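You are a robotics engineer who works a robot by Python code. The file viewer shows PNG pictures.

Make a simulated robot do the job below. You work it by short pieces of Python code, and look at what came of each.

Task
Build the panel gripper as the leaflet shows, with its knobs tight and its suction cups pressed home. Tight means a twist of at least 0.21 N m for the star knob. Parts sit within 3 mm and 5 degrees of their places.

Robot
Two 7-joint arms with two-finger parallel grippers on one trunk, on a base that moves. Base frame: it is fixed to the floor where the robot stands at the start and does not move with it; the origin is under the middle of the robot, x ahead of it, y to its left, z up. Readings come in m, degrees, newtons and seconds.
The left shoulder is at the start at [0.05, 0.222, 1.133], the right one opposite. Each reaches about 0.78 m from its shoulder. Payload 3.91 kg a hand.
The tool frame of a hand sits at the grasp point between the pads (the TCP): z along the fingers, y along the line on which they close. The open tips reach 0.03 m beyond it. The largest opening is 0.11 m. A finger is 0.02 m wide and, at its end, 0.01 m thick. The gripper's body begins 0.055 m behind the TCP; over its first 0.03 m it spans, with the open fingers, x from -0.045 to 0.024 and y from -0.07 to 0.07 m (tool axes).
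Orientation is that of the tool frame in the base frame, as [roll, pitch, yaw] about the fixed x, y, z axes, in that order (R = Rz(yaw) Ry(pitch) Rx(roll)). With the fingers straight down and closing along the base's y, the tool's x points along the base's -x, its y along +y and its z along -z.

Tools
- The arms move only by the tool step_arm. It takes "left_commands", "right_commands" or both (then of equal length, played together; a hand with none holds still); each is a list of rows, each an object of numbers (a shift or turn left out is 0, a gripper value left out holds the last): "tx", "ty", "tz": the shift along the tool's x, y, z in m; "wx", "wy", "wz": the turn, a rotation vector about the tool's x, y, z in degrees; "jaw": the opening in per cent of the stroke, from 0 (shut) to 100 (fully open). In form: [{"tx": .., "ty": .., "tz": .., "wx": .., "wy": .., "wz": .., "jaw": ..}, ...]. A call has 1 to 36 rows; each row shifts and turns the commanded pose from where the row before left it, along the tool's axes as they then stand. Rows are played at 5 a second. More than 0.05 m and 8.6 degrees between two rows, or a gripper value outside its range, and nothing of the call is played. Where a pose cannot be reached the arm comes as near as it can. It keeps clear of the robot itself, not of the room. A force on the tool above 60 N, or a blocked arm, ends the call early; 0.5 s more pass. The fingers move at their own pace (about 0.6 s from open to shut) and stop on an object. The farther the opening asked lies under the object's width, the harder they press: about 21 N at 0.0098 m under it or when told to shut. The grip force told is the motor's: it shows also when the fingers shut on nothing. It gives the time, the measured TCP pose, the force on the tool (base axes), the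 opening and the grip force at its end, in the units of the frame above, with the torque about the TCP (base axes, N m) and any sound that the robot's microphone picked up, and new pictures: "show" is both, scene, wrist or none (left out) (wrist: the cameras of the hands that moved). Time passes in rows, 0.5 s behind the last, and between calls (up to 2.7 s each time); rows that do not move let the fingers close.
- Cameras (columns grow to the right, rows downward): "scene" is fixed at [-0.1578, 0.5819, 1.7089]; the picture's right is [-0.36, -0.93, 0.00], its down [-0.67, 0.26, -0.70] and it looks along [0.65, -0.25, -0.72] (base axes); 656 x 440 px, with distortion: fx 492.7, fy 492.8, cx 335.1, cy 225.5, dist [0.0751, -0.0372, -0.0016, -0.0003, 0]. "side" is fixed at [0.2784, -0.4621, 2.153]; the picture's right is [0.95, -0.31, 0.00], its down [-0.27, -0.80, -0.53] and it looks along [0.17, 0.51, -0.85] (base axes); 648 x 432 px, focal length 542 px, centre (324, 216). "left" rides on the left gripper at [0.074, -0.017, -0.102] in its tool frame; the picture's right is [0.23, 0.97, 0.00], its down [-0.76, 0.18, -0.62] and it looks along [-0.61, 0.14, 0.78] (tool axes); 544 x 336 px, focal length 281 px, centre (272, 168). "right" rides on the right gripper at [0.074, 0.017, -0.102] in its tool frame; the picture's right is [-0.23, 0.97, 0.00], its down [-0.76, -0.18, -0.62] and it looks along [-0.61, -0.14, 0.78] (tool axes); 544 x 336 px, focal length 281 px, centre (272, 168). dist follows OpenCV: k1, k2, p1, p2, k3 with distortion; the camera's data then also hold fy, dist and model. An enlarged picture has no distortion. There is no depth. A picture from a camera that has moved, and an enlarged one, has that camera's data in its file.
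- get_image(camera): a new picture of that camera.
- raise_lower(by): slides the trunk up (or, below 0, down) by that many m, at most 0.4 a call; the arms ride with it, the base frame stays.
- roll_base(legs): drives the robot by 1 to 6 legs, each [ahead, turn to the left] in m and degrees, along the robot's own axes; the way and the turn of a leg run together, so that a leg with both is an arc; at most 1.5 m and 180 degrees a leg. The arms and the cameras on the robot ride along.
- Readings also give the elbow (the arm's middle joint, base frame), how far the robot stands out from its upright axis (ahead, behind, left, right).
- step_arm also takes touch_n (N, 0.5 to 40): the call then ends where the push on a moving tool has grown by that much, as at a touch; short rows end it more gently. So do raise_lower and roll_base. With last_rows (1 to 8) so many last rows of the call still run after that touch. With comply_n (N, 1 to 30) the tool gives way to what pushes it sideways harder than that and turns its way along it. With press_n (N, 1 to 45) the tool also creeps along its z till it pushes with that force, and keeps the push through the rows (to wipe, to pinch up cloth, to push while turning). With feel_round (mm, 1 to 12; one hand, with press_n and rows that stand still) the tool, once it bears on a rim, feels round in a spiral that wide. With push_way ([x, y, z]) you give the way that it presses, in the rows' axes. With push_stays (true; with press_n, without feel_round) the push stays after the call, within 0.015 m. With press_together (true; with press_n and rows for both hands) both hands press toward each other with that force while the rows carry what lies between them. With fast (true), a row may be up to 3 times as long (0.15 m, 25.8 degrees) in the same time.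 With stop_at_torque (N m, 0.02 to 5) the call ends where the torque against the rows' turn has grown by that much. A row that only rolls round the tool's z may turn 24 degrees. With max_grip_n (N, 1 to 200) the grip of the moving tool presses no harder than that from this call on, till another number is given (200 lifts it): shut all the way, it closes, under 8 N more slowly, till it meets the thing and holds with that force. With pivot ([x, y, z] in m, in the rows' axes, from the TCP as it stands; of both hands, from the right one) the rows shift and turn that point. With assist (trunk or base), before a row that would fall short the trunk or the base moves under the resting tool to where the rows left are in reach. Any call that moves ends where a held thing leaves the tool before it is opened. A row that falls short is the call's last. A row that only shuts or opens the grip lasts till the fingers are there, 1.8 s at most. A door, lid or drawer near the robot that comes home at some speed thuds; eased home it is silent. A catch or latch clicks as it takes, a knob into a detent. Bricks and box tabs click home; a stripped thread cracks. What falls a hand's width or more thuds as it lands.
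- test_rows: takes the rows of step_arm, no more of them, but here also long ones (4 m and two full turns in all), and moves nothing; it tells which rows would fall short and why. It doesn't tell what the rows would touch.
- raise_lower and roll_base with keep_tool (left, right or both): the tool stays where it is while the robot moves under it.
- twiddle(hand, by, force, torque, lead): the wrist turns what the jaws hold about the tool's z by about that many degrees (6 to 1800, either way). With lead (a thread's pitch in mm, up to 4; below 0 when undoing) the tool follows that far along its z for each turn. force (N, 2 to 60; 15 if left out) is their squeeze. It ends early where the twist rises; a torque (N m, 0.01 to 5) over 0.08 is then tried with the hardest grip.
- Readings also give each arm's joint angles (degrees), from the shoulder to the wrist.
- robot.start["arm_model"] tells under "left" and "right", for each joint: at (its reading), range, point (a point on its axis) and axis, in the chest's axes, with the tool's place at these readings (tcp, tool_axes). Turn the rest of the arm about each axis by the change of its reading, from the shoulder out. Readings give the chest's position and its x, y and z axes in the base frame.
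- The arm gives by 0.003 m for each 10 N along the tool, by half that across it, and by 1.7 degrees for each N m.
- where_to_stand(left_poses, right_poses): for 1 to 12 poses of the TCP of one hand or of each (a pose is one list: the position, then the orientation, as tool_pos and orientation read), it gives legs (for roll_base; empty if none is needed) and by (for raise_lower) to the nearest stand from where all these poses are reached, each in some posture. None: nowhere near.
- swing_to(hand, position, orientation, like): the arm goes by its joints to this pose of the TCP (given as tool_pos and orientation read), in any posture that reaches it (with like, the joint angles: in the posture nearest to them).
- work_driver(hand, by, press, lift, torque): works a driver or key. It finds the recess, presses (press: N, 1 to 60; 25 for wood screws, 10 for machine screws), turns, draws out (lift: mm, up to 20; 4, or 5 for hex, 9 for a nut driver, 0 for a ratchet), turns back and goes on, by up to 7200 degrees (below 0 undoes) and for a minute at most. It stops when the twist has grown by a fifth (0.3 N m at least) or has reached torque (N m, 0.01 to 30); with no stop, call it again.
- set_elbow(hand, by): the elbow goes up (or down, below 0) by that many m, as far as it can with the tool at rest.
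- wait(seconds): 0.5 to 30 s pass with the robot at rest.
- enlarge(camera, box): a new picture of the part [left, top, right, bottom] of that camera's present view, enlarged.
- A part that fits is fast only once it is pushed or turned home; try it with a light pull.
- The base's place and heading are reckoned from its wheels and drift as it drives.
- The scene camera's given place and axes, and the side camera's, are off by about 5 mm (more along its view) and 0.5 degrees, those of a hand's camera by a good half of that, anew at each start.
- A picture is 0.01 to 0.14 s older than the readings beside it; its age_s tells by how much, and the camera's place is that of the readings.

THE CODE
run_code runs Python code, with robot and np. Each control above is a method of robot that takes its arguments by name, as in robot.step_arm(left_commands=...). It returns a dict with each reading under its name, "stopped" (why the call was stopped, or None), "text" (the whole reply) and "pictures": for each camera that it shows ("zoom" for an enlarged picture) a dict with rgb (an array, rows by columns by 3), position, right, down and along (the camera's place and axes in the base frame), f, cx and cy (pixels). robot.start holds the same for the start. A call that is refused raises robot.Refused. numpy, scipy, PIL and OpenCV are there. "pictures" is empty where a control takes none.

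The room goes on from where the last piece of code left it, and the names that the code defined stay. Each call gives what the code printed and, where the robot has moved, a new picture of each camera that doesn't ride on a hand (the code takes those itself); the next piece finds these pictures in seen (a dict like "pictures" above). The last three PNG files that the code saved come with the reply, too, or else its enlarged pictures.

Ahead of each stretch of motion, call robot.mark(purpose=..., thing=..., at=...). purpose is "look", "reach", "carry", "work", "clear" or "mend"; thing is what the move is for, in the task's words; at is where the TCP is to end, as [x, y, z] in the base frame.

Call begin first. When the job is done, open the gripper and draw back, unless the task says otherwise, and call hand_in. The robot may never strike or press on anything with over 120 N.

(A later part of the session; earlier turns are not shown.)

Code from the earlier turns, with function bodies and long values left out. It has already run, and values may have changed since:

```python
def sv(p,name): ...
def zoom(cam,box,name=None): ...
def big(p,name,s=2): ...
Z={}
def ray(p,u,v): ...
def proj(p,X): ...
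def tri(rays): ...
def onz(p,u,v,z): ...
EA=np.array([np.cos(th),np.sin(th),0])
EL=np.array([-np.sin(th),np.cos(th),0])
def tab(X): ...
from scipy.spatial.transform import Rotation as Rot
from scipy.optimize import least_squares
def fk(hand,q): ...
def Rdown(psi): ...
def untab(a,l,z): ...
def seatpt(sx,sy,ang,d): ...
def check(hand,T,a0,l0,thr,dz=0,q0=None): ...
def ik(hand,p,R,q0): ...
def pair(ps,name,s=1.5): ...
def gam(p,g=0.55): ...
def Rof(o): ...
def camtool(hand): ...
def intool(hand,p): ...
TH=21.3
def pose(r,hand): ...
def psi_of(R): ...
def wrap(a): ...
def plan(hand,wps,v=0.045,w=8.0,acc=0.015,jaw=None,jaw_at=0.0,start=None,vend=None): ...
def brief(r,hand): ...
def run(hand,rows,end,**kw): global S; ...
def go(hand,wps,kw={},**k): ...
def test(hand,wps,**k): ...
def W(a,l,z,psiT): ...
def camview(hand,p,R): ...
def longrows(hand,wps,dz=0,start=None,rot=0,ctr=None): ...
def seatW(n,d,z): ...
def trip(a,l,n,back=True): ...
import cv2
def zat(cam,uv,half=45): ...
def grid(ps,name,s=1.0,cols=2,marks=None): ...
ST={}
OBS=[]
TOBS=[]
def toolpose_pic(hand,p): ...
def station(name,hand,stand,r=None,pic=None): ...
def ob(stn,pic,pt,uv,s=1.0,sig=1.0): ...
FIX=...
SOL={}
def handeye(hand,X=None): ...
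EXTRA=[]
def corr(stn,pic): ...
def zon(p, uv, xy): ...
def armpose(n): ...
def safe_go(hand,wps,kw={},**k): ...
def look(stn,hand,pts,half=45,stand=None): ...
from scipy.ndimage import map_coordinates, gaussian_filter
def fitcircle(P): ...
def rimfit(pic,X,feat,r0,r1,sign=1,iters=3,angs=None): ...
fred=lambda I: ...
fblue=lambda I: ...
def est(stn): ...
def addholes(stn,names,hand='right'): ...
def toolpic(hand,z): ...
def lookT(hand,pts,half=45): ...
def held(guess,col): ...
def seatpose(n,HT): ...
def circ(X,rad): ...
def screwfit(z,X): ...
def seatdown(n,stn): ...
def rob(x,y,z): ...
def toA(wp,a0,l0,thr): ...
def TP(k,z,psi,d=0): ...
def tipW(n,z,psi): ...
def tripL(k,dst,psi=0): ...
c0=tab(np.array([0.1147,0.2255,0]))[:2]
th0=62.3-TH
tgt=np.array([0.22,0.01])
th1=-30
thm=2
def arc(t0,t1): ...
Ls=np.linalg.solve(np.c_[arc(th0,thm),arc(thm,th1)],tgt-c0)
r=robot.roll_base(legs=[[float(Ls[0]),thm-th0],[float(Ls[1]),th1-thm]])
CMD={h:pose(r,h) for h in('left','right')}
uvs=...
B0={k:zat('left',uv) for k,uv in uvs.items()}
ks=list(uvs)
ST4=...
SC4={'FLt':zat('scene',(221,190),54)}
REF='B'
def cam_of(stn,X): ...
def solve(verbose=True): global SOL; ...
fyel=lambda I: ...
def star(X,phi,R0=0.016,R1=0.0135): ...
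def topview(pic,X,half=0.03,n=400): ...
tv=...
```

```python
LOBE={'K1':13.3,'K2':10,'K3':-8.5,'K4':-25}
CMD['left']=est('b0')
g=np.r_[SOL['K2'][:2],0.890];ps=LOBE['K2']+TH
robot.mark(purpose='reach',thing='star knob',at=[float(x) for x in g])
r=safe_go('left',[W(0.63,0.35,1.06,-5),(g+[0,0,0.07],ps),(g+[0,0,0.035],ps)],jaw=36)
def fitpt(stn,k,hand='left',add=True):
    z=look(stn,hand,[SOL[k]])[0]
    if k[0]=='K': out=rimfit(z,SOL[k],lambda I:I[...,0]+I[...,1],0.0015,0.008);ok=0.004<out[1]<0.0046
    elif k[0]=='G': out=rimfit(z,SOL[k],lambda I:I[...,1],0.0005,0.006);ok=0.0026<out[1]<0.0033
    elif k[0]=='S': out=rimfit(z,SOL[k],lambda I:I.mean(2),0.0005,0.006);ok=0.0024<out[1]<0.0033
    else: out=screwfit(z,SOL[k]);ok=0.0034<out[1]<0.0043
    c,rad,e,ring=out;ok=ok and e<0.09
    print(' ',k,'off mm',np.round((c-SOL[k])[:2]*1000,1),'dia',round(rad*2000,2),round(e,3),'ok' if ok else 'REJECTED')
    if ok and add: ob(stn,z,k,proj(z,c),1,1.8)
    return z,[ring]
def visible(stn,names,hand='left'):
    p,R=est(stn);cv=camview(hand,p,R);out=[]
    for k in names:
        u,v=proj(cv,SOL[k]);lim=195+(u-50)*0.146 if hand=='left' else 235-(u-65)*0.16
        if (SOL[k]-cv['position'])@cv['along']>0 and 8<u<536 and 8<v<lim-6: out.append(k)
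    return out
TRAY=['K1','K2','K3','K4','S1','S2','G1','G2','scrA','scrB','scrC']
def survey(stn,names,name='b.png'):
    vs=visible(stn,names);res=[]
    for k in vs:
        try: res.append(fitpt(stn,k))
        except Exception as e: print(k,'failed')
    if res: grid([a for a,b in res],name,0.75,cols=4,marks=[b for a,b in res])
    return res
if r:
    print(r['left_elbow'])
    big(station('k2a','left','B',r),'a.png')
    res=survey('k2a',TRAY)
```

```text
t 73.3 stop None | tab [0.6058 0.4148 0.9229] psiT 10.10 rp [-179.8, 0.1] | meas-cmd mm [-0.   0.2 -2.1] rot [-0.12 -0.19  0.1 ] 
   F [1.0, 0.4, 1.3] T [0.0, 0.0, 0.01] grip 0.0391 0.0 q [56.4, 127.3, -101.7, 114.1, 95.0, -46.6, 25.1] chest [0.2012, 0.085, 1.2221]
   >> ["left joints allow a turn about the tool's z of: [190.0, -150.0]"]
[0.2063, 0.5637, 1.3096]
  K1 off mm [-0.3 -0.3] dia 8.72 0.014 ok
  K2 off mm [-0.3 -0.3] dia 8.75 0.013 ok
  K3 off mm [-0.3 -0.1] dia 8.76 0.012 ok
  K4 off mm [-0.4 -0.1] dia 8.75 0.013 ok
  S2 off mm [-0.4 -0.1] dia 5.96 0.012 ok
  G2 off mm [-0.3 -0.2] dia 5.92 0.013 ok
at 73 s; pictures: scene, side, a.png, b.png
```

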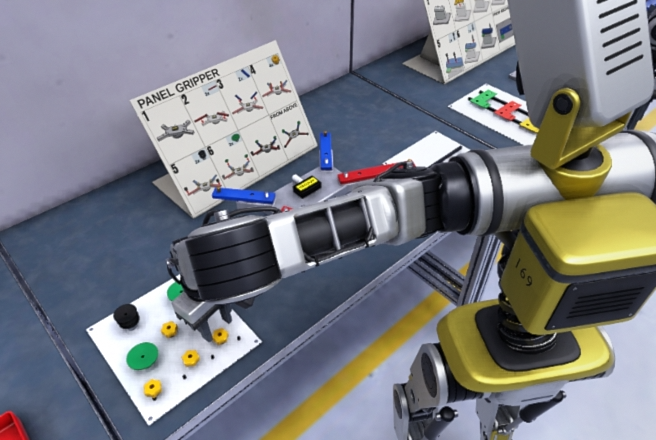

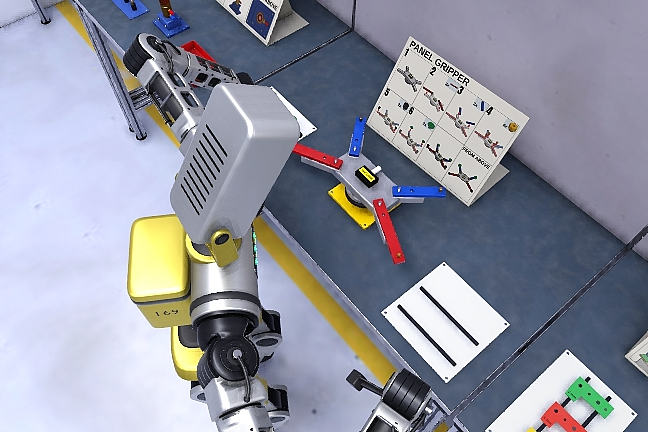

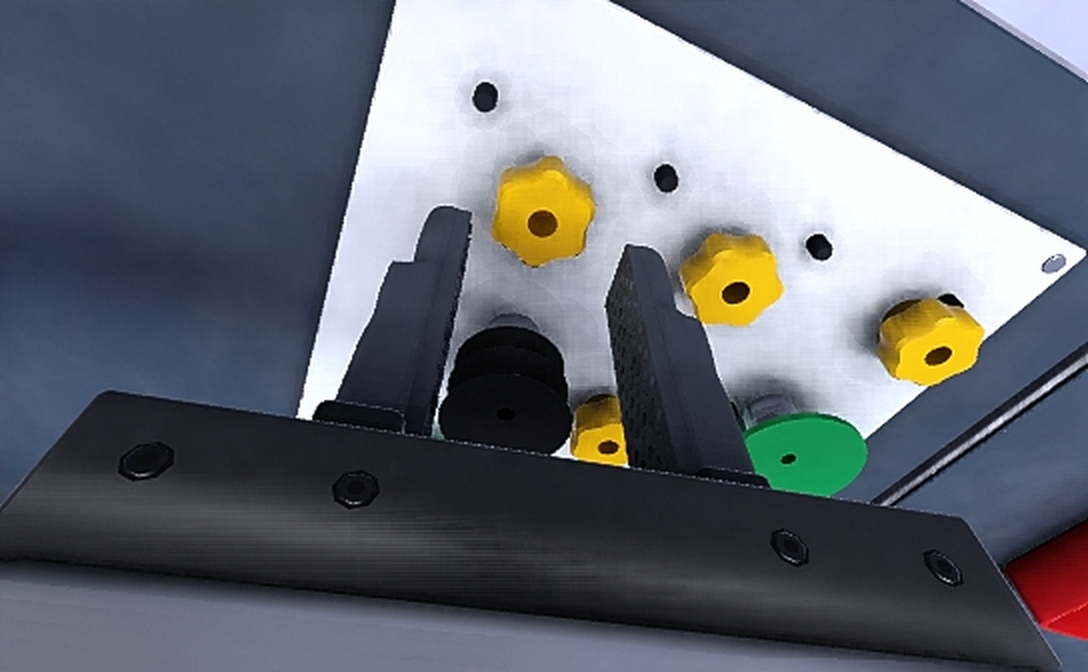

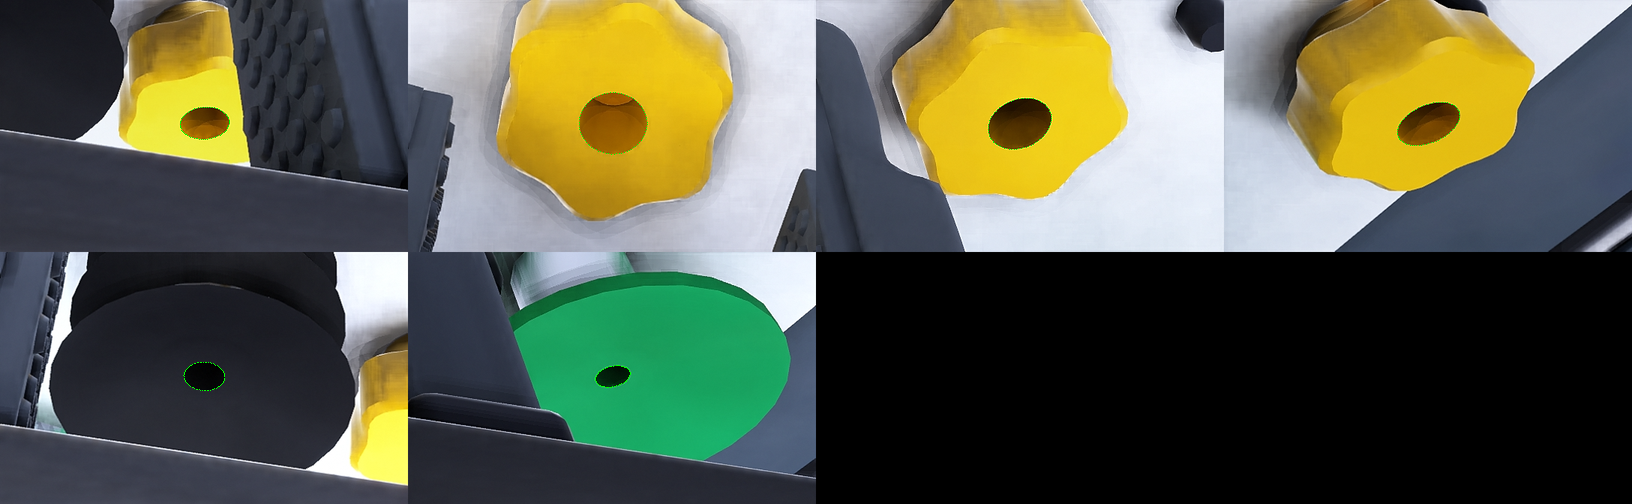

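```python
solve(1);CMD['left']=est('k2a')
g=np.r_[SOL['K2'][:2],0.890];ps=LOBE['K2']+TH
rows,end=plan('left',[(g+[0,0,0.015],ps),(g,ps)],v=0.02,acc=0.008)
r=run('left',rows+[{},{'jaw':0}],end)
big(station('k2b','left','B',r),'c.png')
res=survey('k2b',['K3','K4','G2','scrC'])
solve(0);p,R=est('k2b');CMD['left']=(p,R);print(tab(p),np.degrees(Rot.from_matrix(R@Rdown(psi_of(R)).T).as_rotvec()))
def heldK(guess):
    z=lookT('left',[guess],half=60)[0]
    c,rad,e,ring=rimfit(z,guess,lambda I:I[...,0]+I[...,1],0.0015,0.008);print(' held',c,round(rad*2000,2),round(e,3))
    return c,z,[ring]
KT,zk,mk=heldK(R.T@(SOL['K2']-p))
assert 0.024<r['left_grip_width']<0.031
KH=0.0225
def knobpose(n,KT,psi,gap):
    R=Rdown(psi);t=SOL[n+'s']-R@(KT+[0,0,KH])+[0,0,gap];return t
ps=60+TH;t=knobpose('FR',KT,ps,0.026);print(tab(t))
robot.mark(purpose='carry',thing='star knob',at=[float(x) for x in t-[0,0,0.028]])
r=safe_go('left',[(p+[0,0,0.05],psi_of(R)),W(0.625,0.37,1.03,17),W(0.72,0.15,1.07,42),(t+[0,0,0.012],ps),(t,ps)])
if r:
    big(station('k2c','left','B',r),'a.png')
    KT,zk,mk=heldK(KT)
    vs=visible('k2c',['FRs','FRp','NRs','NRp','FLs','NLs','FLp']);print(vs);zs=look('k2c','left',[SOL[k] for k in vs])
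    grid(zs+[zk],'b.png',1,cols=3,marks=[[proj(z,SOL[k])] for z,k in zip(zs,vs)]+[mk])
```

```text
rms 0.29 worst [('side', 'FRs', [-1.3, 0.2]), ('side', 'NLt', [0.6, -1.2]), ('b0', 'FRs', [-0.9, 1.2])]
scene [1.  3.1 4. ] [ 0.02  0.06 -0.12]
side [ 0.3  0.7 -1.2] [-0.28 -0.17 -0.05]
left [1.5 0.  3.5] [ 0.02 -0.05  0.15]
right [-0.6  1.3 -3.1] [-0.01  0.06  0.12]
sd_A [ 3.5  0.4 -0.1] [ 0.01  0.   -0.7 ]
sd_0 [0.1 3.2 0. ] [-0.    0.   -0.36]
t 75.4 stop None | tab [0.6071 0.4139 0.8881] psiT 10.00 rp [179.9, -0.1] | meas-cmd mm [ 1.8  0.  -1.9] rot [ 0.03  0.14 -0.  ] 
   F [0.8, 0.0, -1.3] T [-0.01, 0.0, -0.01] grip 0.0289 21.1 q [56.0, 121.7, -106.8, 111.0, 92.0, -41.3, 28.1] chest [0.2012, 0.0851, 1.2221]
   >> ["left joints allow a turn about the tool's z of: [200.0, -140.0]"]
  K3 off mm [ 0.5 -0.1] dia 8.76 0.012 ok
  K4 off mm [ 0.7 -0.2] dia 8.74 0.013 ok
rms 0.29 worst [('side', 'FRs', [-1.3, 0.2]), ('side', 'NLt', [0.6, -1.2]), ('b0', 'FRs', [-0.9, 1.2])]
[0.6066 0.4139 0.8896] [ 0.0345  0.2544 -0.0003]
 held [0.0008 0.0002 0.0153] 8.77 0.013
[ 0.7802 -0.0241  1.0347]
t 79.1 stop None | tab [ 0.7782 -0.0263  1.0333] psiT 59.80 rp [-180.0, 0.1] | meas-cmd mm [-1.1 -2.7 -1.4] rot [ 0.1  -0.02 -0.2 ] 
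   F [-0.4, -0.2, 0.1] T [0.03, 0.0, 0.0] grip 0.0289 20.8 q [71.5, 47.9, -62.5, 90.4, 77.3, -103.3, 130.3] chest [0.2016, 0.0856, 1.2214]
   >> ["left joints allow a turn about the tool's z of: [300.0, -40.0]"]
 held [0.0008 0.0002 0.0153] 8.76 0.013
['FRs', 'FRp', 'NRs']
at 79 s; pictures: scene, side, c.png, a.png, b.png
```

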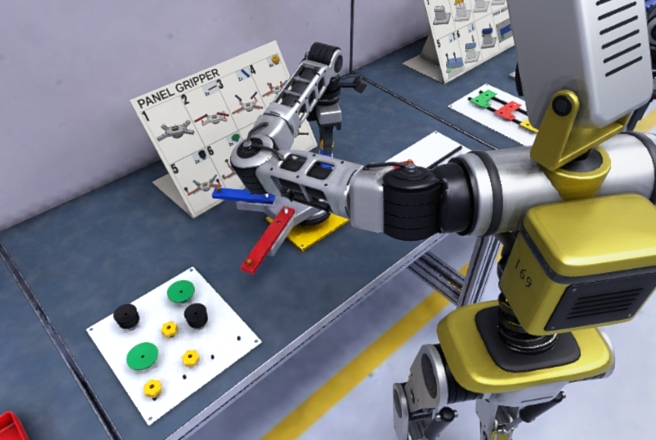

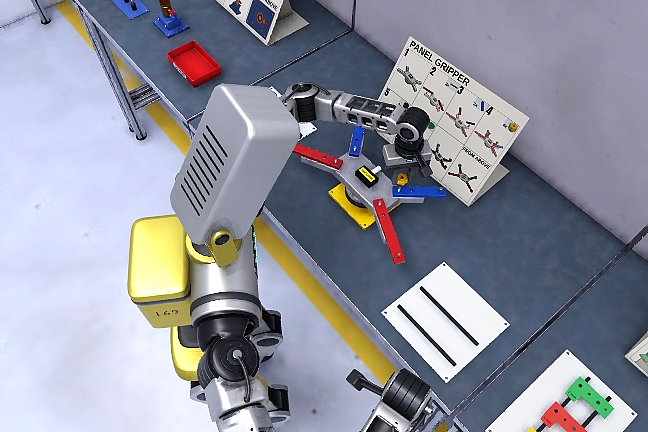

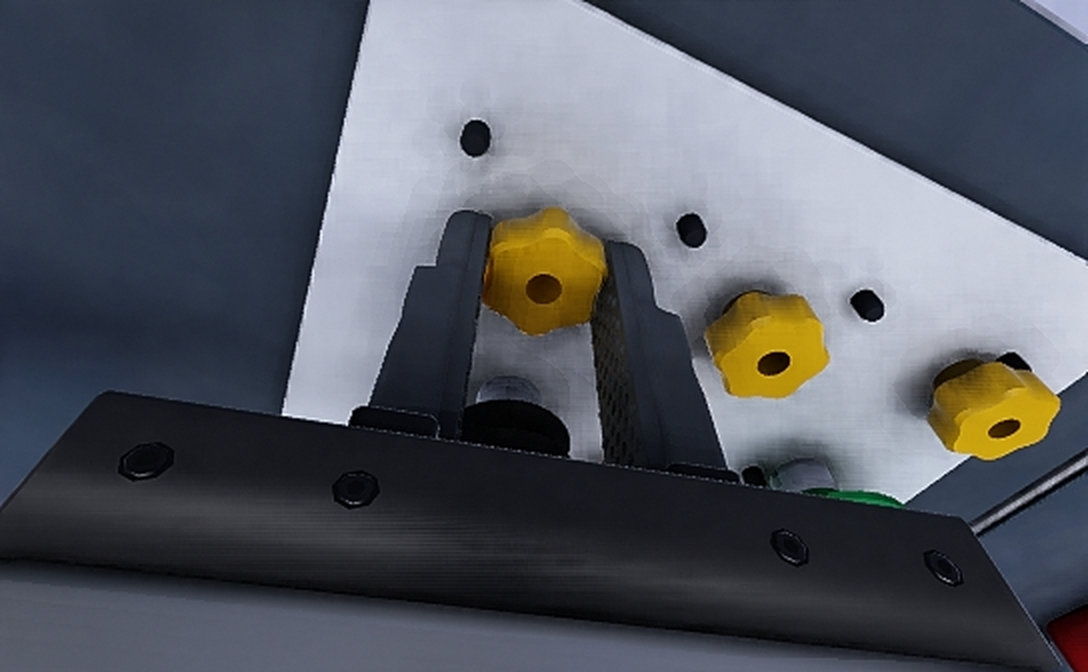

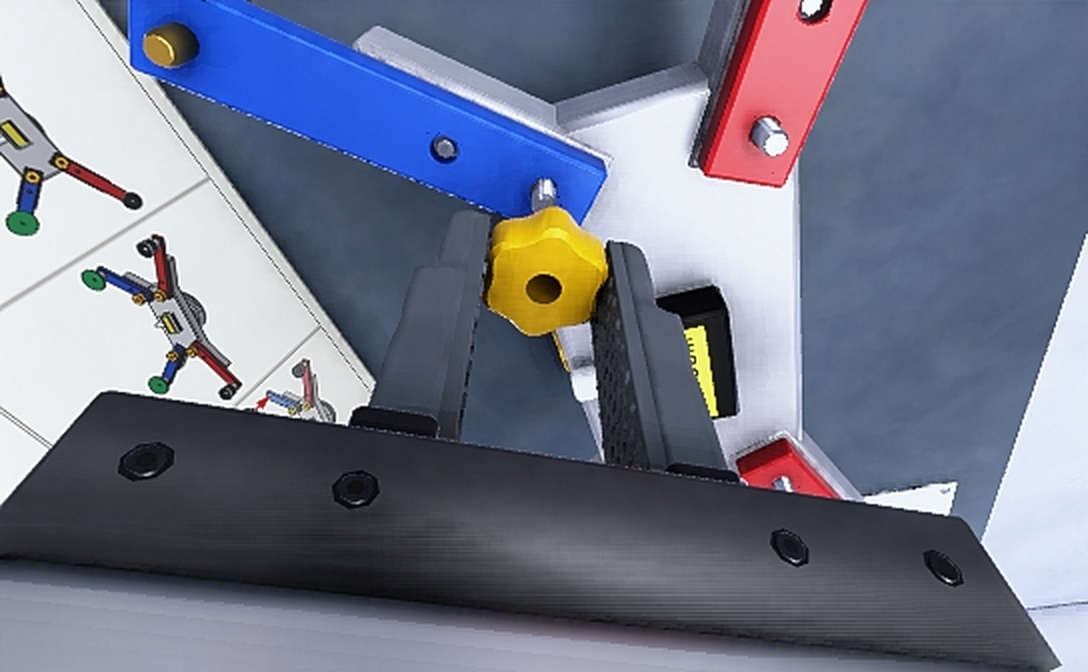

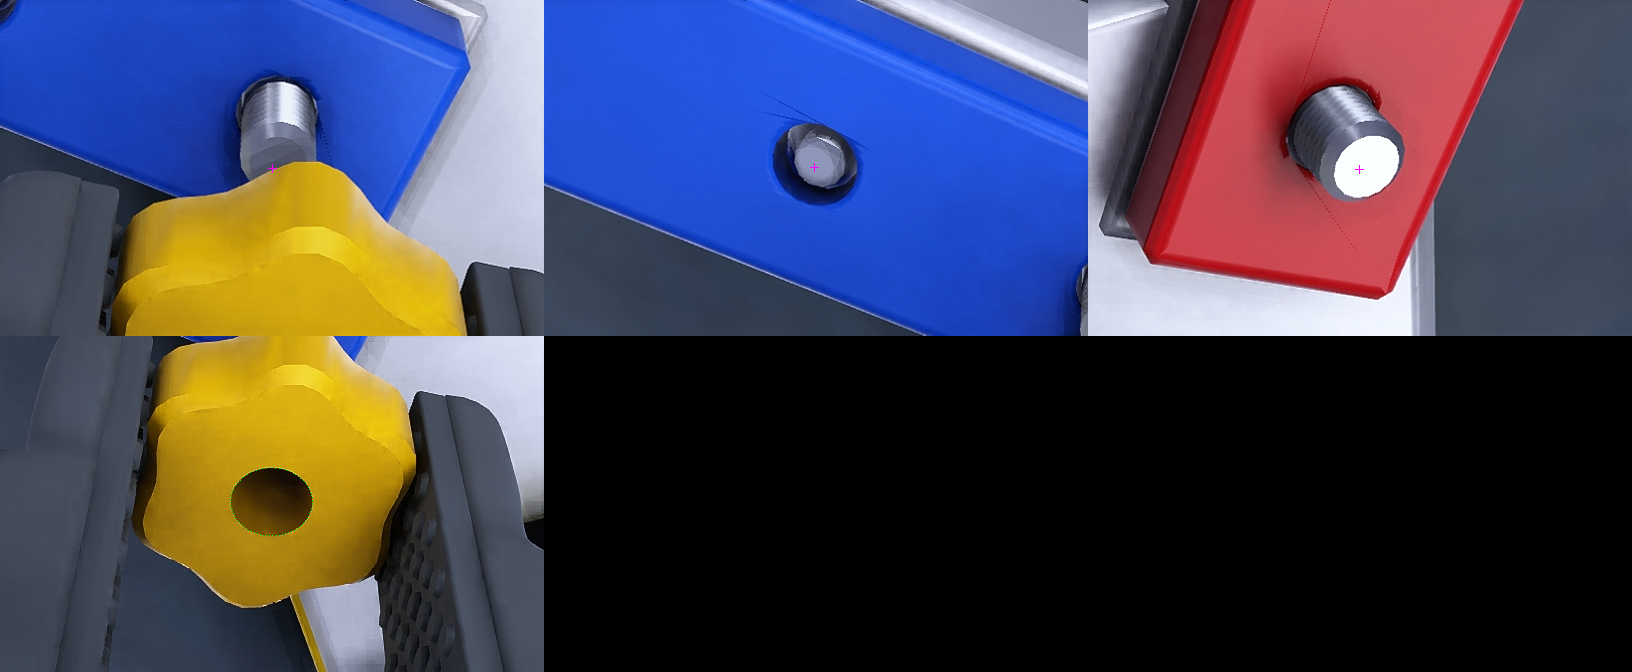

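```python
ob('k2c',zs[0],'FRs',(278,169),1,2.5);ob('k2c',zs[1],'FRp',(276,162),1,2);ob('k2c',zs[2],'NRs',(279,166.5),1,1.3)
solve(1);p,R=est('k2c');CMD['left']=(p,R)
ps=psi_of(R);t=knobpose('FR',KT,ps,0);print('corr',(t-p)*1000)
r=go('left',[(t+[0,0,0.012],ps),(t+[0,0,0.004],ps)],v=0.012,acc=0.006)
rows,end=plan('left',[(t-[0,0,0.008],ps)],v=0.002,acc=0.002)
r=run('left',rows,end,touch_n=4)
print('sunk',(t[2]-r['left_tool_pos'][2])*1000)
big(station('k2d','left','B',r),'a.png')
KT2,zk,mk=heldK(KT)
vs=['FRp','NRs','FRt'];zs=look('k2d','left',[SOL[k] for k in vs])
grid(zs+[zk],'b.png',1,cols=2,marks=[[proj(z,SOL[k])] for z,k in zip(zs,vs)]+[mk])
zz=zat('side',(402,188),54);big(zz,'c.png')
```

```text
rms 0.30 worst [('side', 'FRs', [-1.4, -0.0]), ('b0', 'FRs', [-0.8, 1.3]), ('side', 'NLt', [0.6, -1.2])]
scene [1.2 3.3 4. ] [ 0.01  0.07 -0.15]
side [-0.1  0.9 -1. ] [-0.29 -0.17 -0.08]
left [1.5 0.1 3.5] [ 0.04 -0.06  0.19]
right [-0.6  1.3 -3.1] [-0.01  0.06  0.12]
sd_A [ 3.2  0.7 -0. ] [ 0.    0.   -0.77]
sd_0 [-0.1  3.6  0. ] [-0.   0.  -0.4]
corr [ -0.0649   1.9798 -25.3966]
t 80.0 stop None | tab [ 0.7776 -0.0236  1.0134] psiT 59.80 rp [-179.9, 0.1] | meas-cmd mm [-2.3 -0.2  0.6] rot [ 0.08 -0.11  0.  ] 
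   F [0.1, 0.2, 0.6] T [0.03, 0.01, -0.02] grip 0.0289 21.1 q [69.2, 48.3, -63.0, 90.5, 76.0, -100.9, 129.9] chest [0.2016, 0.0856, 1.2214]
   >> ["left joints allow a turn about the tool's z of: [300.0, -40.0]"]
t 81.6 stop None | tab [ 0.778  -0.0237  1.0017] psiT 59.80 rp [-179.9, 0.0] | meas-cmd mm [-1.8 -0.2  0.9] rot [-0.02 -0.1   0.  ] 
   F [1.4, 0.3, 1.5] T [-0.04, 0.04, -0.03] grip 0.029 21.2 q [67.9, 48.3, -63.3, 90.2, 75.2, -99.5, 129.5] chest [0.2017, 0.0855, 1.2215]
   >> ["left joints allow a turn about the tool's z of: [300.0, -40.0]"]
sunk 7.137625277578996
 held [0.0008 0.0002 0.0153] 8.76 0.012
at 82 s; pictures: scene, side, a.png, b.png, c.png
```

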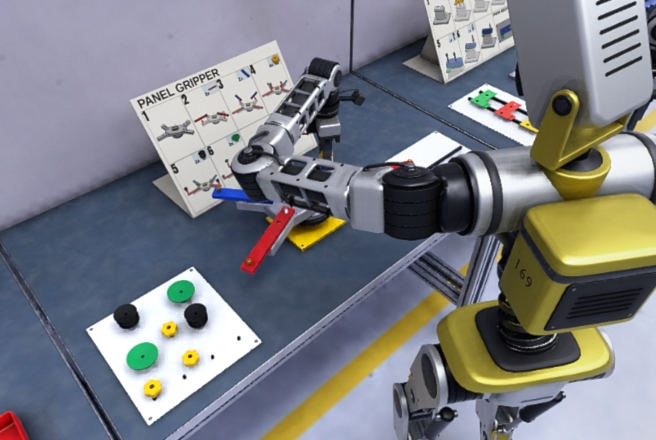

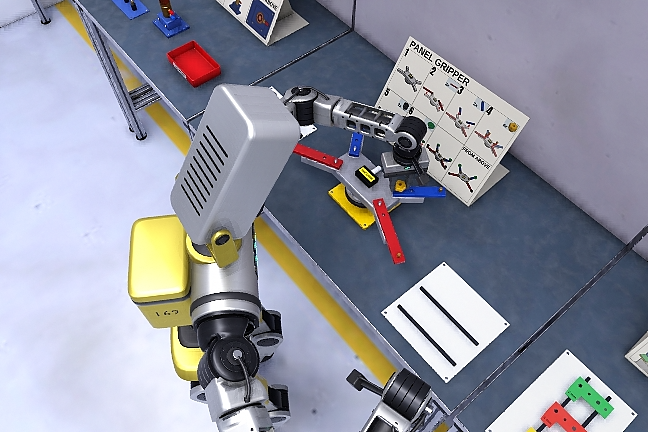

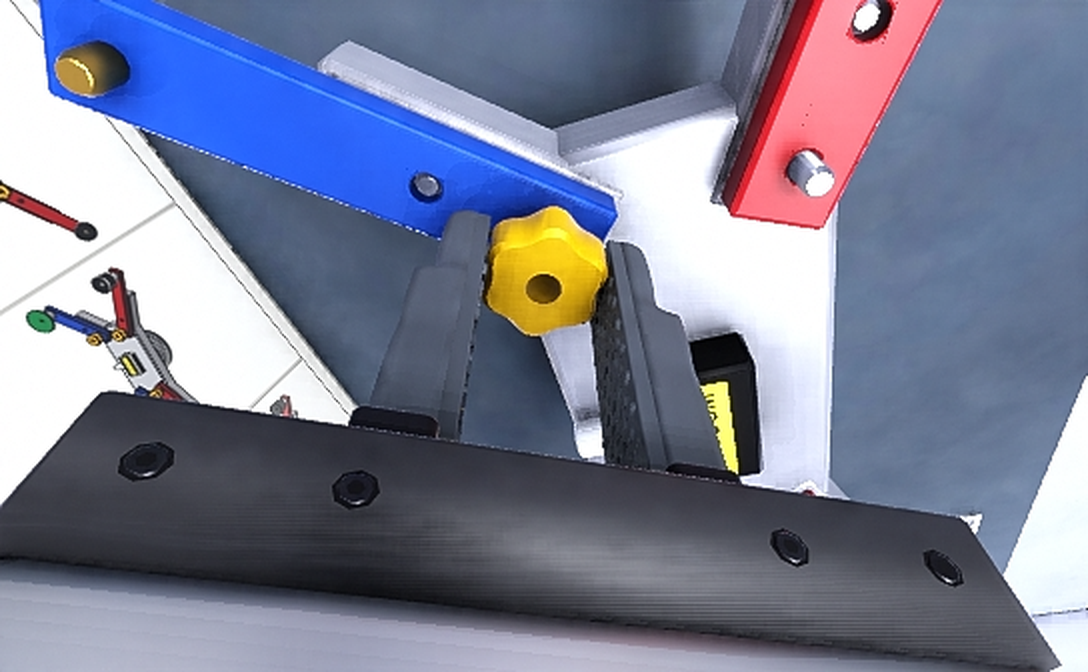

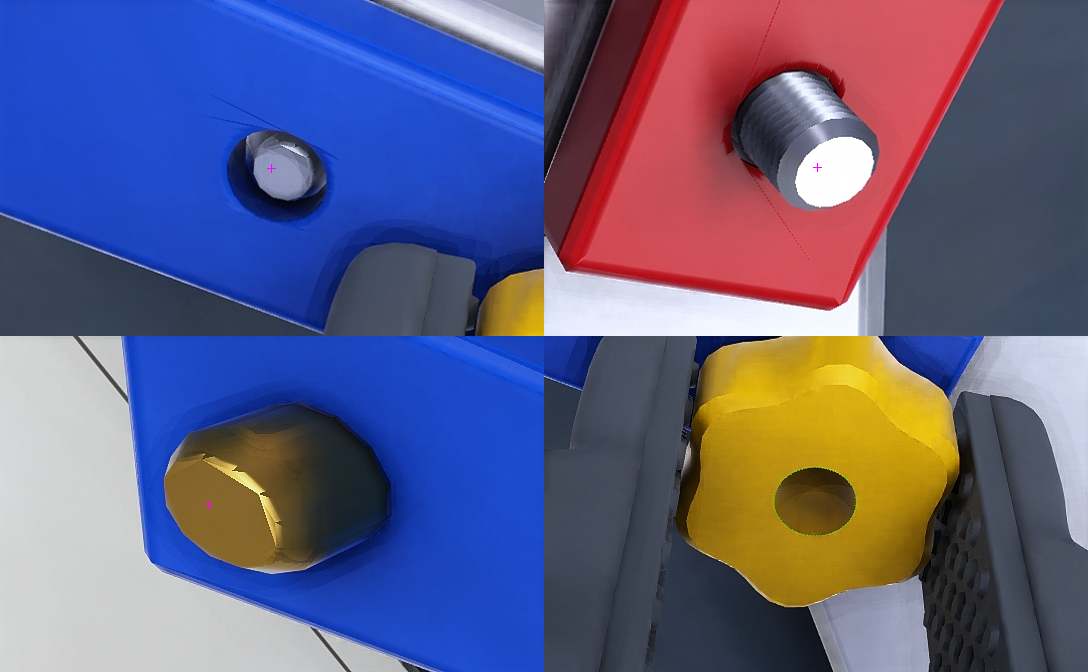

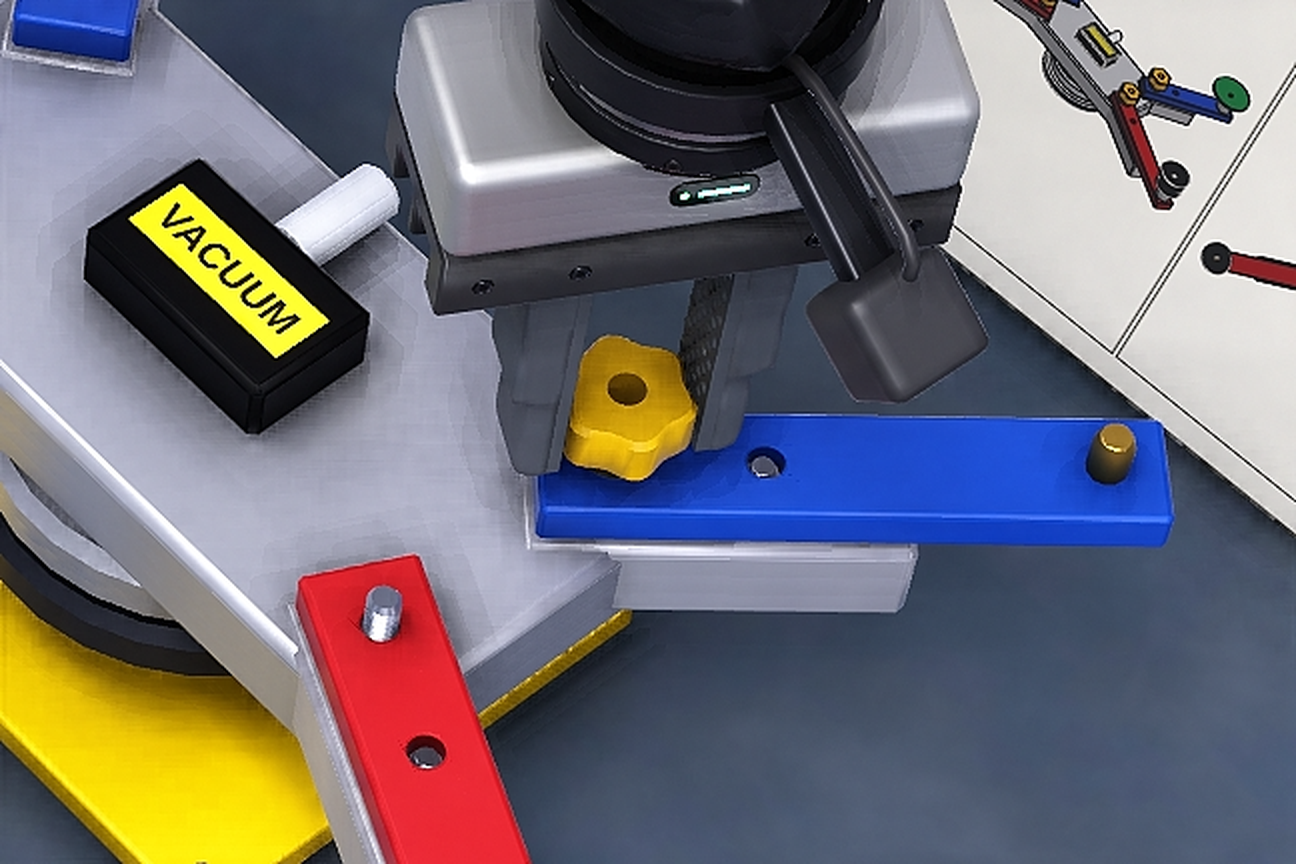

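```python
ob('k2d',zs[0],'FRp',(281,173),1,2);ob('k2d',zs[1],'NRs',(834-544,171.5),1,1.3);ob('k2d',zs[2],'FRt',(221,514-336),1,3)
solve(0);p,R=est('k2d');CMD['left']=(p,R)
print('stud in tool',R.T@(SOL['FRs']-p),'knob top z',(p+R@KT)[2],tab(p))
robot.mark(purpose='work',thing='star knob',at=[float(x) for x in p-[0,0,0.003]])
rows=[{},{}]+[dict(wz=8),dict(wz=16)]+[dict(wz=22)]*11+[dict(wz=14),dict(wz=6)]+[{},{}]
try:
    r=run('left',rows,None,press_n=5,stop_at_torque=0.25,pivot=[float(KT[0]),float(KT[1]),0.0])
    big(station('k2e','left','B',r),'a.png')
    KT2,zk,mk=heldK(KT);print([tab(a) for a,b in ST['k2e']['samples']])
except robot.Refused as e: print('refused',e)
```

```text
rms 0.30 worst [('b0', 'FRs', [-0.9, 1.3]), ('side', 'FRs', [-1.3, -0.0]), ('side', 'NLt', [0.6, -1.2])]
stud in tool [0.0006 0.0001 0.0312] knob top z 0.9872128634024444 [ 0.7792 -0.0241  1.0025]
t 85.8 stop None | tab [ 0.7775 -0.0233  1.0008] psiT 133.90 rp [179.7, 0.1] | meas-cmd mm [-1.8  0.1 -1.7] rot [-0.08  0.49 74.16] 
   F [-0.3, -2.8, 4.9] T [-0.04, 0.05, 0.0] grip 0.0292 21.2 q [73.3, 49.8, -71.6, 90.3, 79.5, -95.5, -155.4] chest [0.2012, 0.0854, 1.2214]
   >> ["left joints allow a turn about the tool's z of: [10.0, -330.0]"]
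 held [0.0008 0.0002 0.0153] 8.74 0.012
[array([ 0.776 , -0.0232,  1.0029]), array([ 0.7775, -0.0233,  1.0008])]
at 86 s; pictures: scene, side, a.png
```

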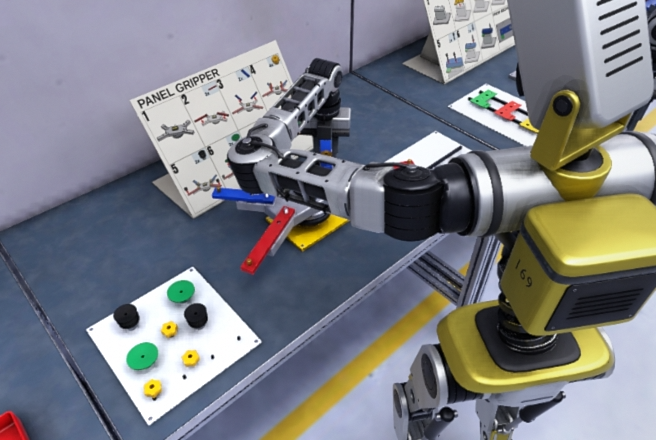

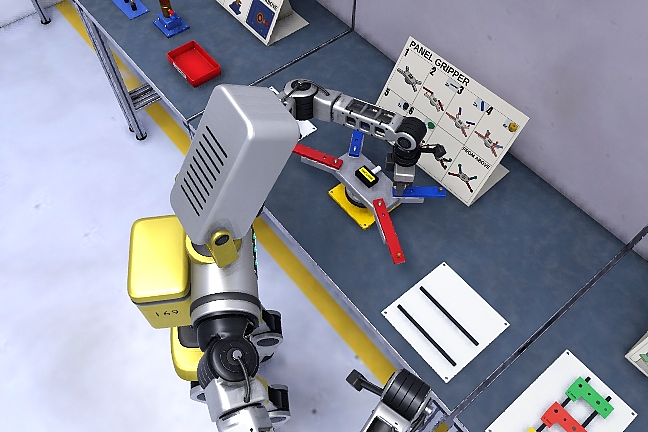

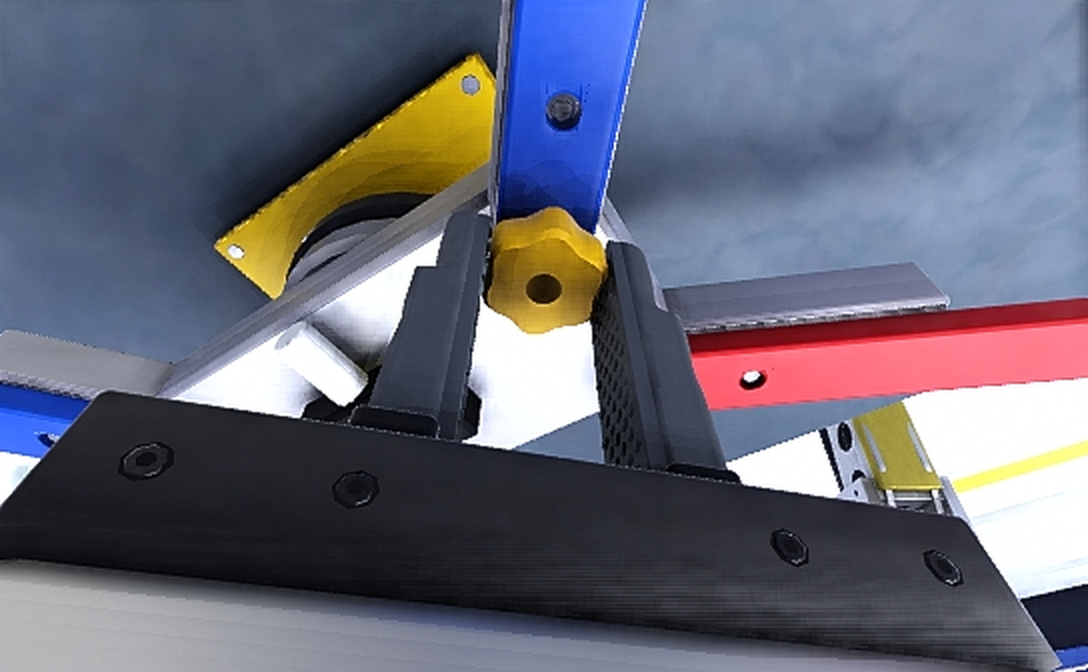

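```python
r=robot.twiddle(hand='left',by=1500,torque=0.3,lead=1.25);S=r
brief(r,'left');print([k for k in r.keys()])
CMD['left']=pose(r,'left')
big(station('k2f','left','B',r),'a.png')
zz=zat('side',(402,188),54);big(zz,'c.png')
```

```text
t 151.8 stop None | tab [ 0.7782 -0.0258  0.9971] psiT 144.00 rp [179.7, 0.0] | meas-cmd mm [ 1.5 -2.1 -3.7] rot [-0.03 -0.09 10.1 ] 
   F [1.2, -0.5, -0.5] T [0.0, -0.02, -0.01] grip 0.0453 0.0 q [61.7, 45.7, -54.5, 90.0, 70.3, -103.4, -147.7] chest [0.2016, 0.0856, 1.2214]
   >> ['fingers rolled: 1070.0', 'strokes: 7']
['stopped', 'text', 'clock', 'left_tool_pos', 'left_orientation', 'left_wrist_force', 'left_mean force', 'left_torque', 'left_grip_width', 'left_grip_force', 'left_joint angles', 'left_elbow', 'right_tool_pos', 'right_orientation', 'right_wrist_force', 'right_mean force', 'right_torque', 'right_grip_width', 'right_grip_force', 'right_joint angles', 'right_elbow', 'trunk travel left (down, up)', 'robot x, y, heading', 'stands out', 'chest position', 'chest axes', 'fingers rolled', 'strokes', 'pictures']
at 152 s; pictures: scene, side, a.png, c.png
```

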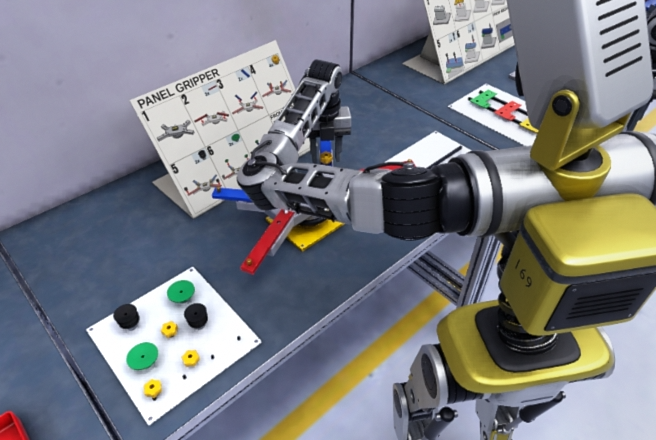

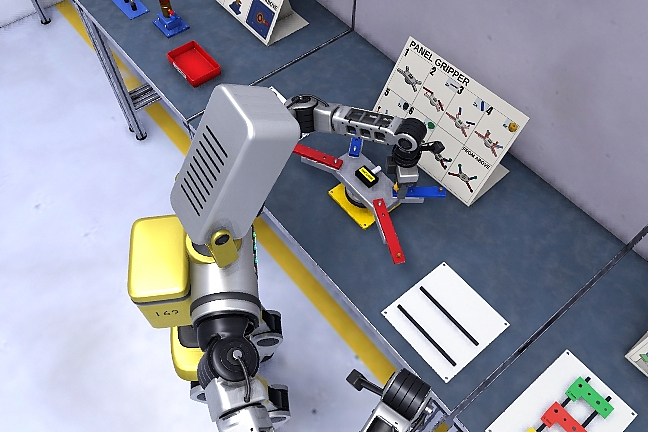

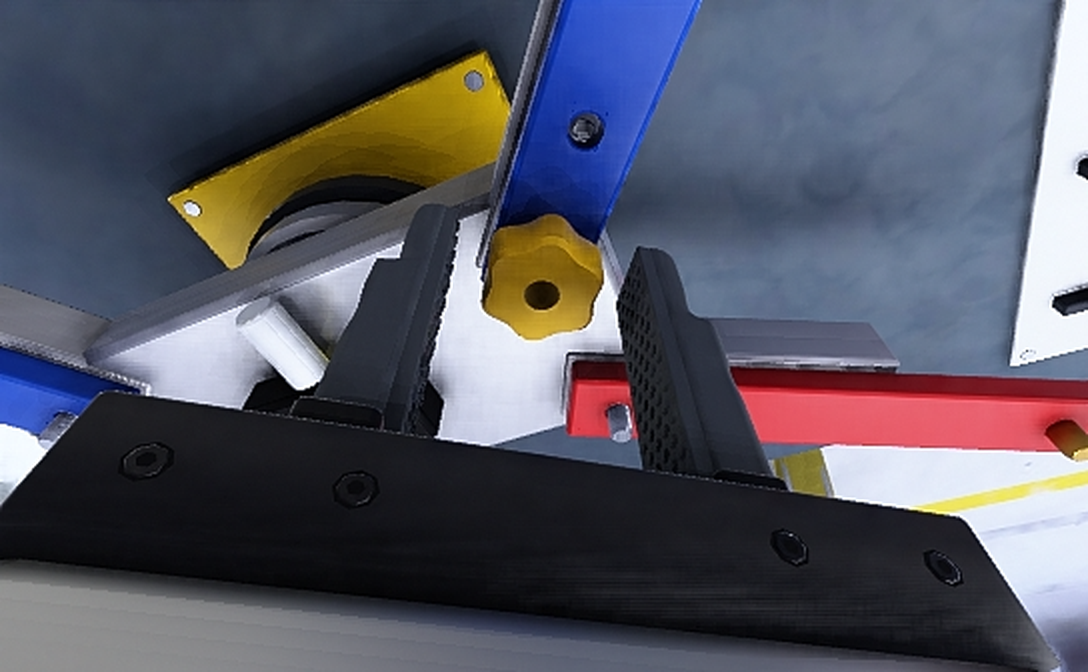

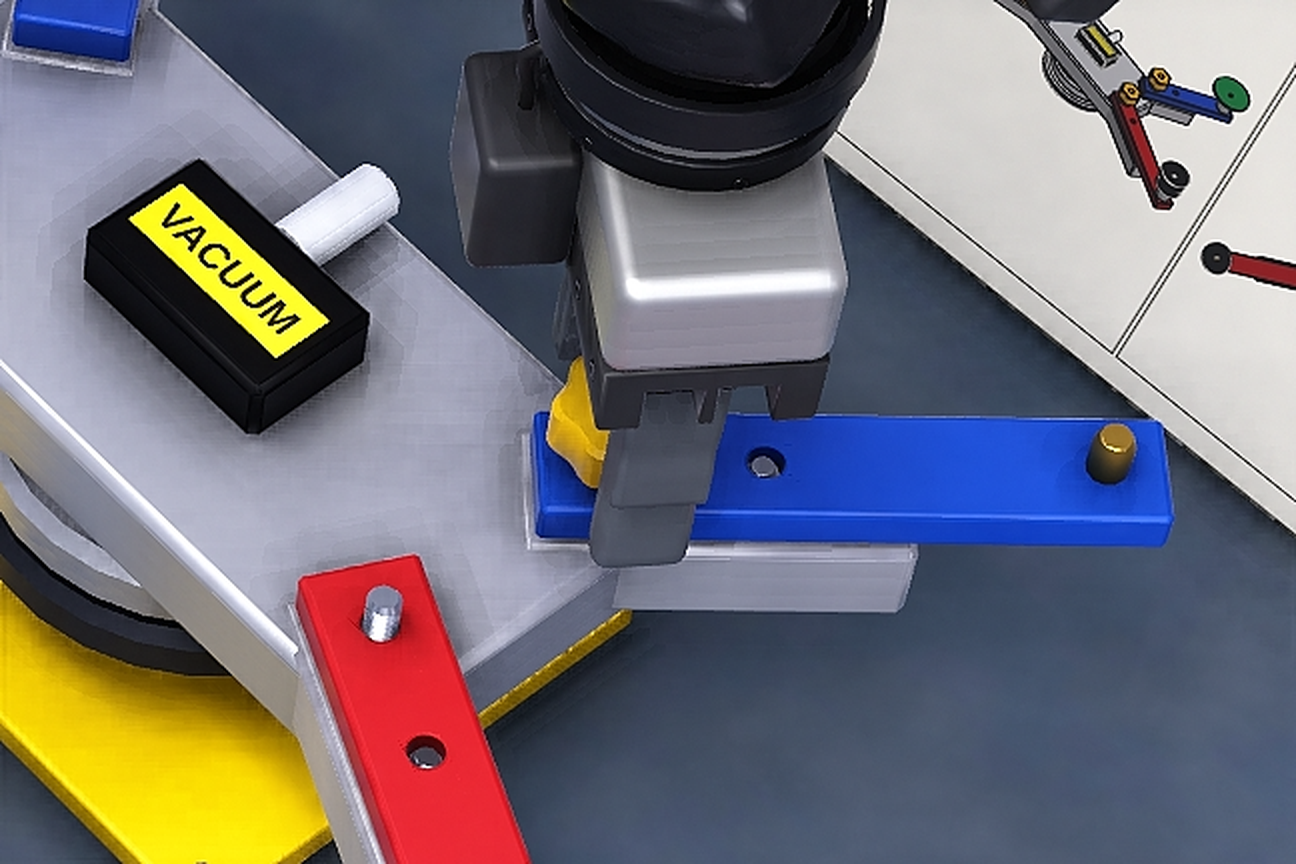

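```python
print(r['text'])
vs=['FRp','yR','NRs'];zs=look('k2f','left',[SOL[k] for k in vs])
KT2,zk,mk=heldK(KT+[-0.001,0,0])
grid(zs+[zk],'b.png',1,cols=2,marks=[[proj(z,SOL[k])] for z,k in zip(zs,vs)]+[mk])
```

```text
clock: 151.8
left_tool_pos: [0.7344, 0.2586, 0.9971]
left_orientation: [179.7, 0.0, -14.7]
left_wrist_force: [1.2, -0.5, -0.5]
left_mean force: [0.33, 0.16, 0.12]
left_torque: [0.0, -0.02, -0.01]
left_grip_width: 0.0453
left_grip_force: 0.0
left_joint angles: [61.7, 45.7, -54.5, 90.0, 70.3, -103.4, -147.7]
left_elbow: [0.5283, 0.453, 1.128]
right_tool_pos: [0.4617, -0.3037, 1.1164]
right_orientation: [-179.9, 0.0, 143.5]
right_wrist_force: [-0.3, 0.1, 0.6]
right_mean force: [0.1, 0.17, 0.27]
right_torque: [0.02, 0.04, -0.01]
right_grip_width: 0.0439
right_grip_force: 0.0
right_joint angles: [66.5, 76.7, -45.0, 123.3, 97.8, -111.4, 71.3]
right_elbow: [0.2304, -0.4379, 1.1988]
trunk travel left (down, up): [-0.462, 0.02]
robot x, y, heading: [0.2026, 0.0883, -11.1]
stands out: [0.59, 0.293, 0.498, 0.577]
chest position: [0.2016, 0.0856, 1.2214]
chest axes: [[0.9809, -0.1944, 0.0], [0.1944, 0.9809, 0.0], [0.0, 0.0, 1.0]]
fingers rolled: 1070.0
strokes: 7
 held [-0.0011  0.0002  0.0153] 8.73 0.013
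at 152 s; pictures: b.png
```

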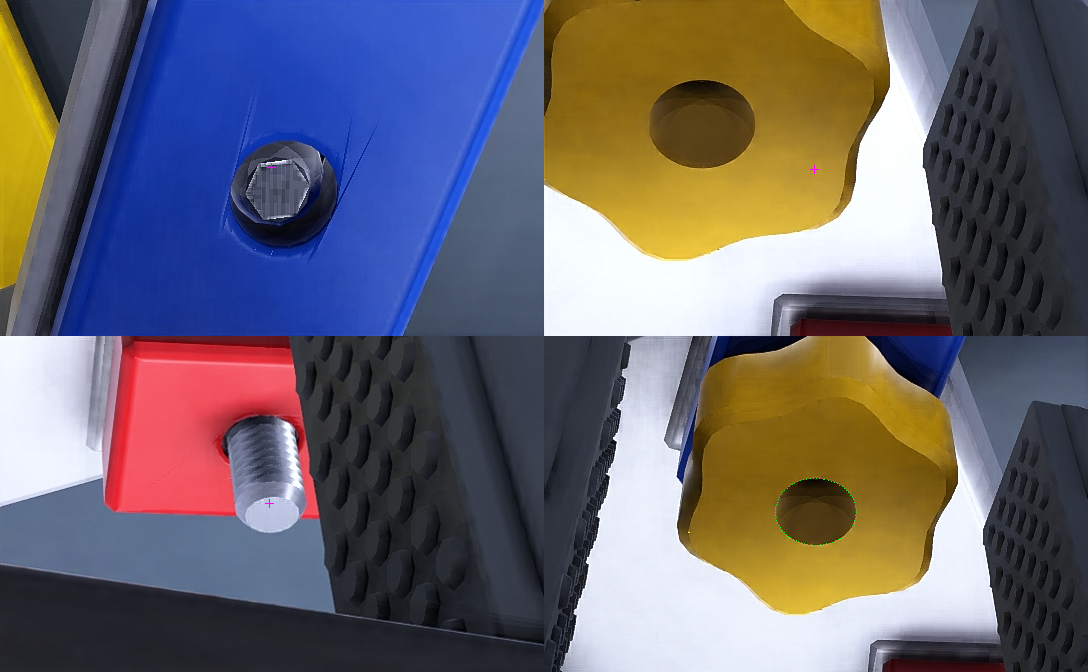

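```python
ob('k2f',zs[0],'FRp',(277,190),1,2.5);ob('k2f',zs[2],'NRs',(272,514.5-336),1,1.5)
solve(0);p,R=est('k2f');CMD['left']=(p,R)
sT=R.T@(SOL['FRs']-p);print('stud in tool',sT,tab(p))
o,d=ray(zk,*proj(zk,KT2));tt=((sT[:2]-o[:2])@d[:2])/(d[:2]@d[:2]);print('knob top by ray',(p+R@(o+d*tt))[2],'by dia',(p+R@KT2)[2])
def lobes(z,c):
    F=gaussian_filter((lambda I:I[...,0]+I[...,1]-2*I[...,2])(np.asarray(z['rgb']).astype(float)),1)
    A=np.radians(np.arange(120,241,2));rs=[]
    for a in A:
        rr=np.linspace(0.010,0.019,90);uv=proj(z,c+np.outer(rr,[np.cos(a),np.sin(a),0]));v=map_coordinates(F,[uv[:,1]-.5,uv[:,0]-.5],order=1,mode='nearest');rs.append(rr[np.argmin(np.gradient(v))])
    rs=np.array(rs);M=np.c_[np.ones_like(A),np.cos(6*A),np.sin(6*A),np.cos(A),np.sin(A)];k=np.linalg.lstsq(M,rs,rcond=None)[0]
    return np.degrees(np.arctan2(k[2],k[1]))/6,np.hypot(k[1],k[2])
print('lobe angle in tool',lobes(zk,KT2))
def spin(deg,vmax=23,acc=10):
    n=1
    while True:
        s=np.array([min(vmax,acc*(i+1),acc*(n-i)) for i in range(n)],float)
        if s.sum()>=abs(deg): break
        n+=1
    return [dict(wz=float(x)) for x in s*deg/s.sum()]
la=lobes(zk,KT2)[0]
rows=[dict(tx=float(sT[0]),ty=float(sT[1]),wz=-6.0,jaw=36)]+spin(-180+6+la)+[{},{'jaw':0}]
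r=run('left',rows,None)
rows=[dict(wz=4)]+[dict(wz=8)]*22
r=run('left',rows,None,stop_at_torque=0.28)
big(station('k2g','left','B',r),'a.png')
KT2,zk,mk=heldK(KT+[-0.001,0,0]);print(lobes(zk,KT2))
```

```text
rms 0.30 worst [('side', 'FRs', [-1.4, -0.0]), ('b0', 'FRs', [-0.9, 1.3]), ('side', 'NLt', [0.6, -1.2])]
stud in tool [-0.0012 -0.0002  0.0267] [ 0.7792 -0.0254  0.9981]
knob top by ray 0.9828990478556708 by dia 0.9828402383668807
lobe angle in tool (np.float64(-0.16506241496668192), np.float64(0.0011060246456930905))
t 154.7 stop None | tab [ 0.7778 -0.0257  0.9969] psiT -36.10 rp [-180.0, 0.3] | meas-cmd mm [-1.2 -0.8 -1.2] rot [ -0.57   0.62 179.93] 
   F [0.2, 1.0, 0.4] T [-0.07, 0.0, 0.02] grip 0.0293 21.0 q [60.8, 45.3, -52.9, 90.3, 69.1, -104.4, 32.1] chest [0.2021, 0.084, 1.2197]
   >> ["left joints allow a turn about the tool's z of: [200.0, -140.0]"]
t 158.1 stop stopped in row 15 (left hand): the torque grew by the amount asked; the commanded pose is now the measured one | tab [ 0.7777 -0.0257  0.9966] psiT -139.50 rp [179.9, 0.3] | meas-cmd mm [-0.1 -0.1 -0.3] rot [   0.05   -0.11 -103.4 ] 
   F [0.2, -0.5, 0.1] T [-0.08, -0.25, -0.31] grip 0.0292 21.7 q [65.4, 47.4, -60.6, 89.9, 73.6, -100.2, -70.3] chest [0.202, 0.0855, 1.2211]
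   >> ["left joints allow a turn about the tool's z of: [100.0, -250.0]", 'stopped in row 15 (left hand): the torque grew by the amount asked; the commanded pose is now the measured one']
 held [-0.0006  0.0002  0.0153] 8.73 0.013
(np.float64(1.4606909656233944), np.float64(0.0010796134463217063))
at 158 s; pictures: scene, side, a.png
```

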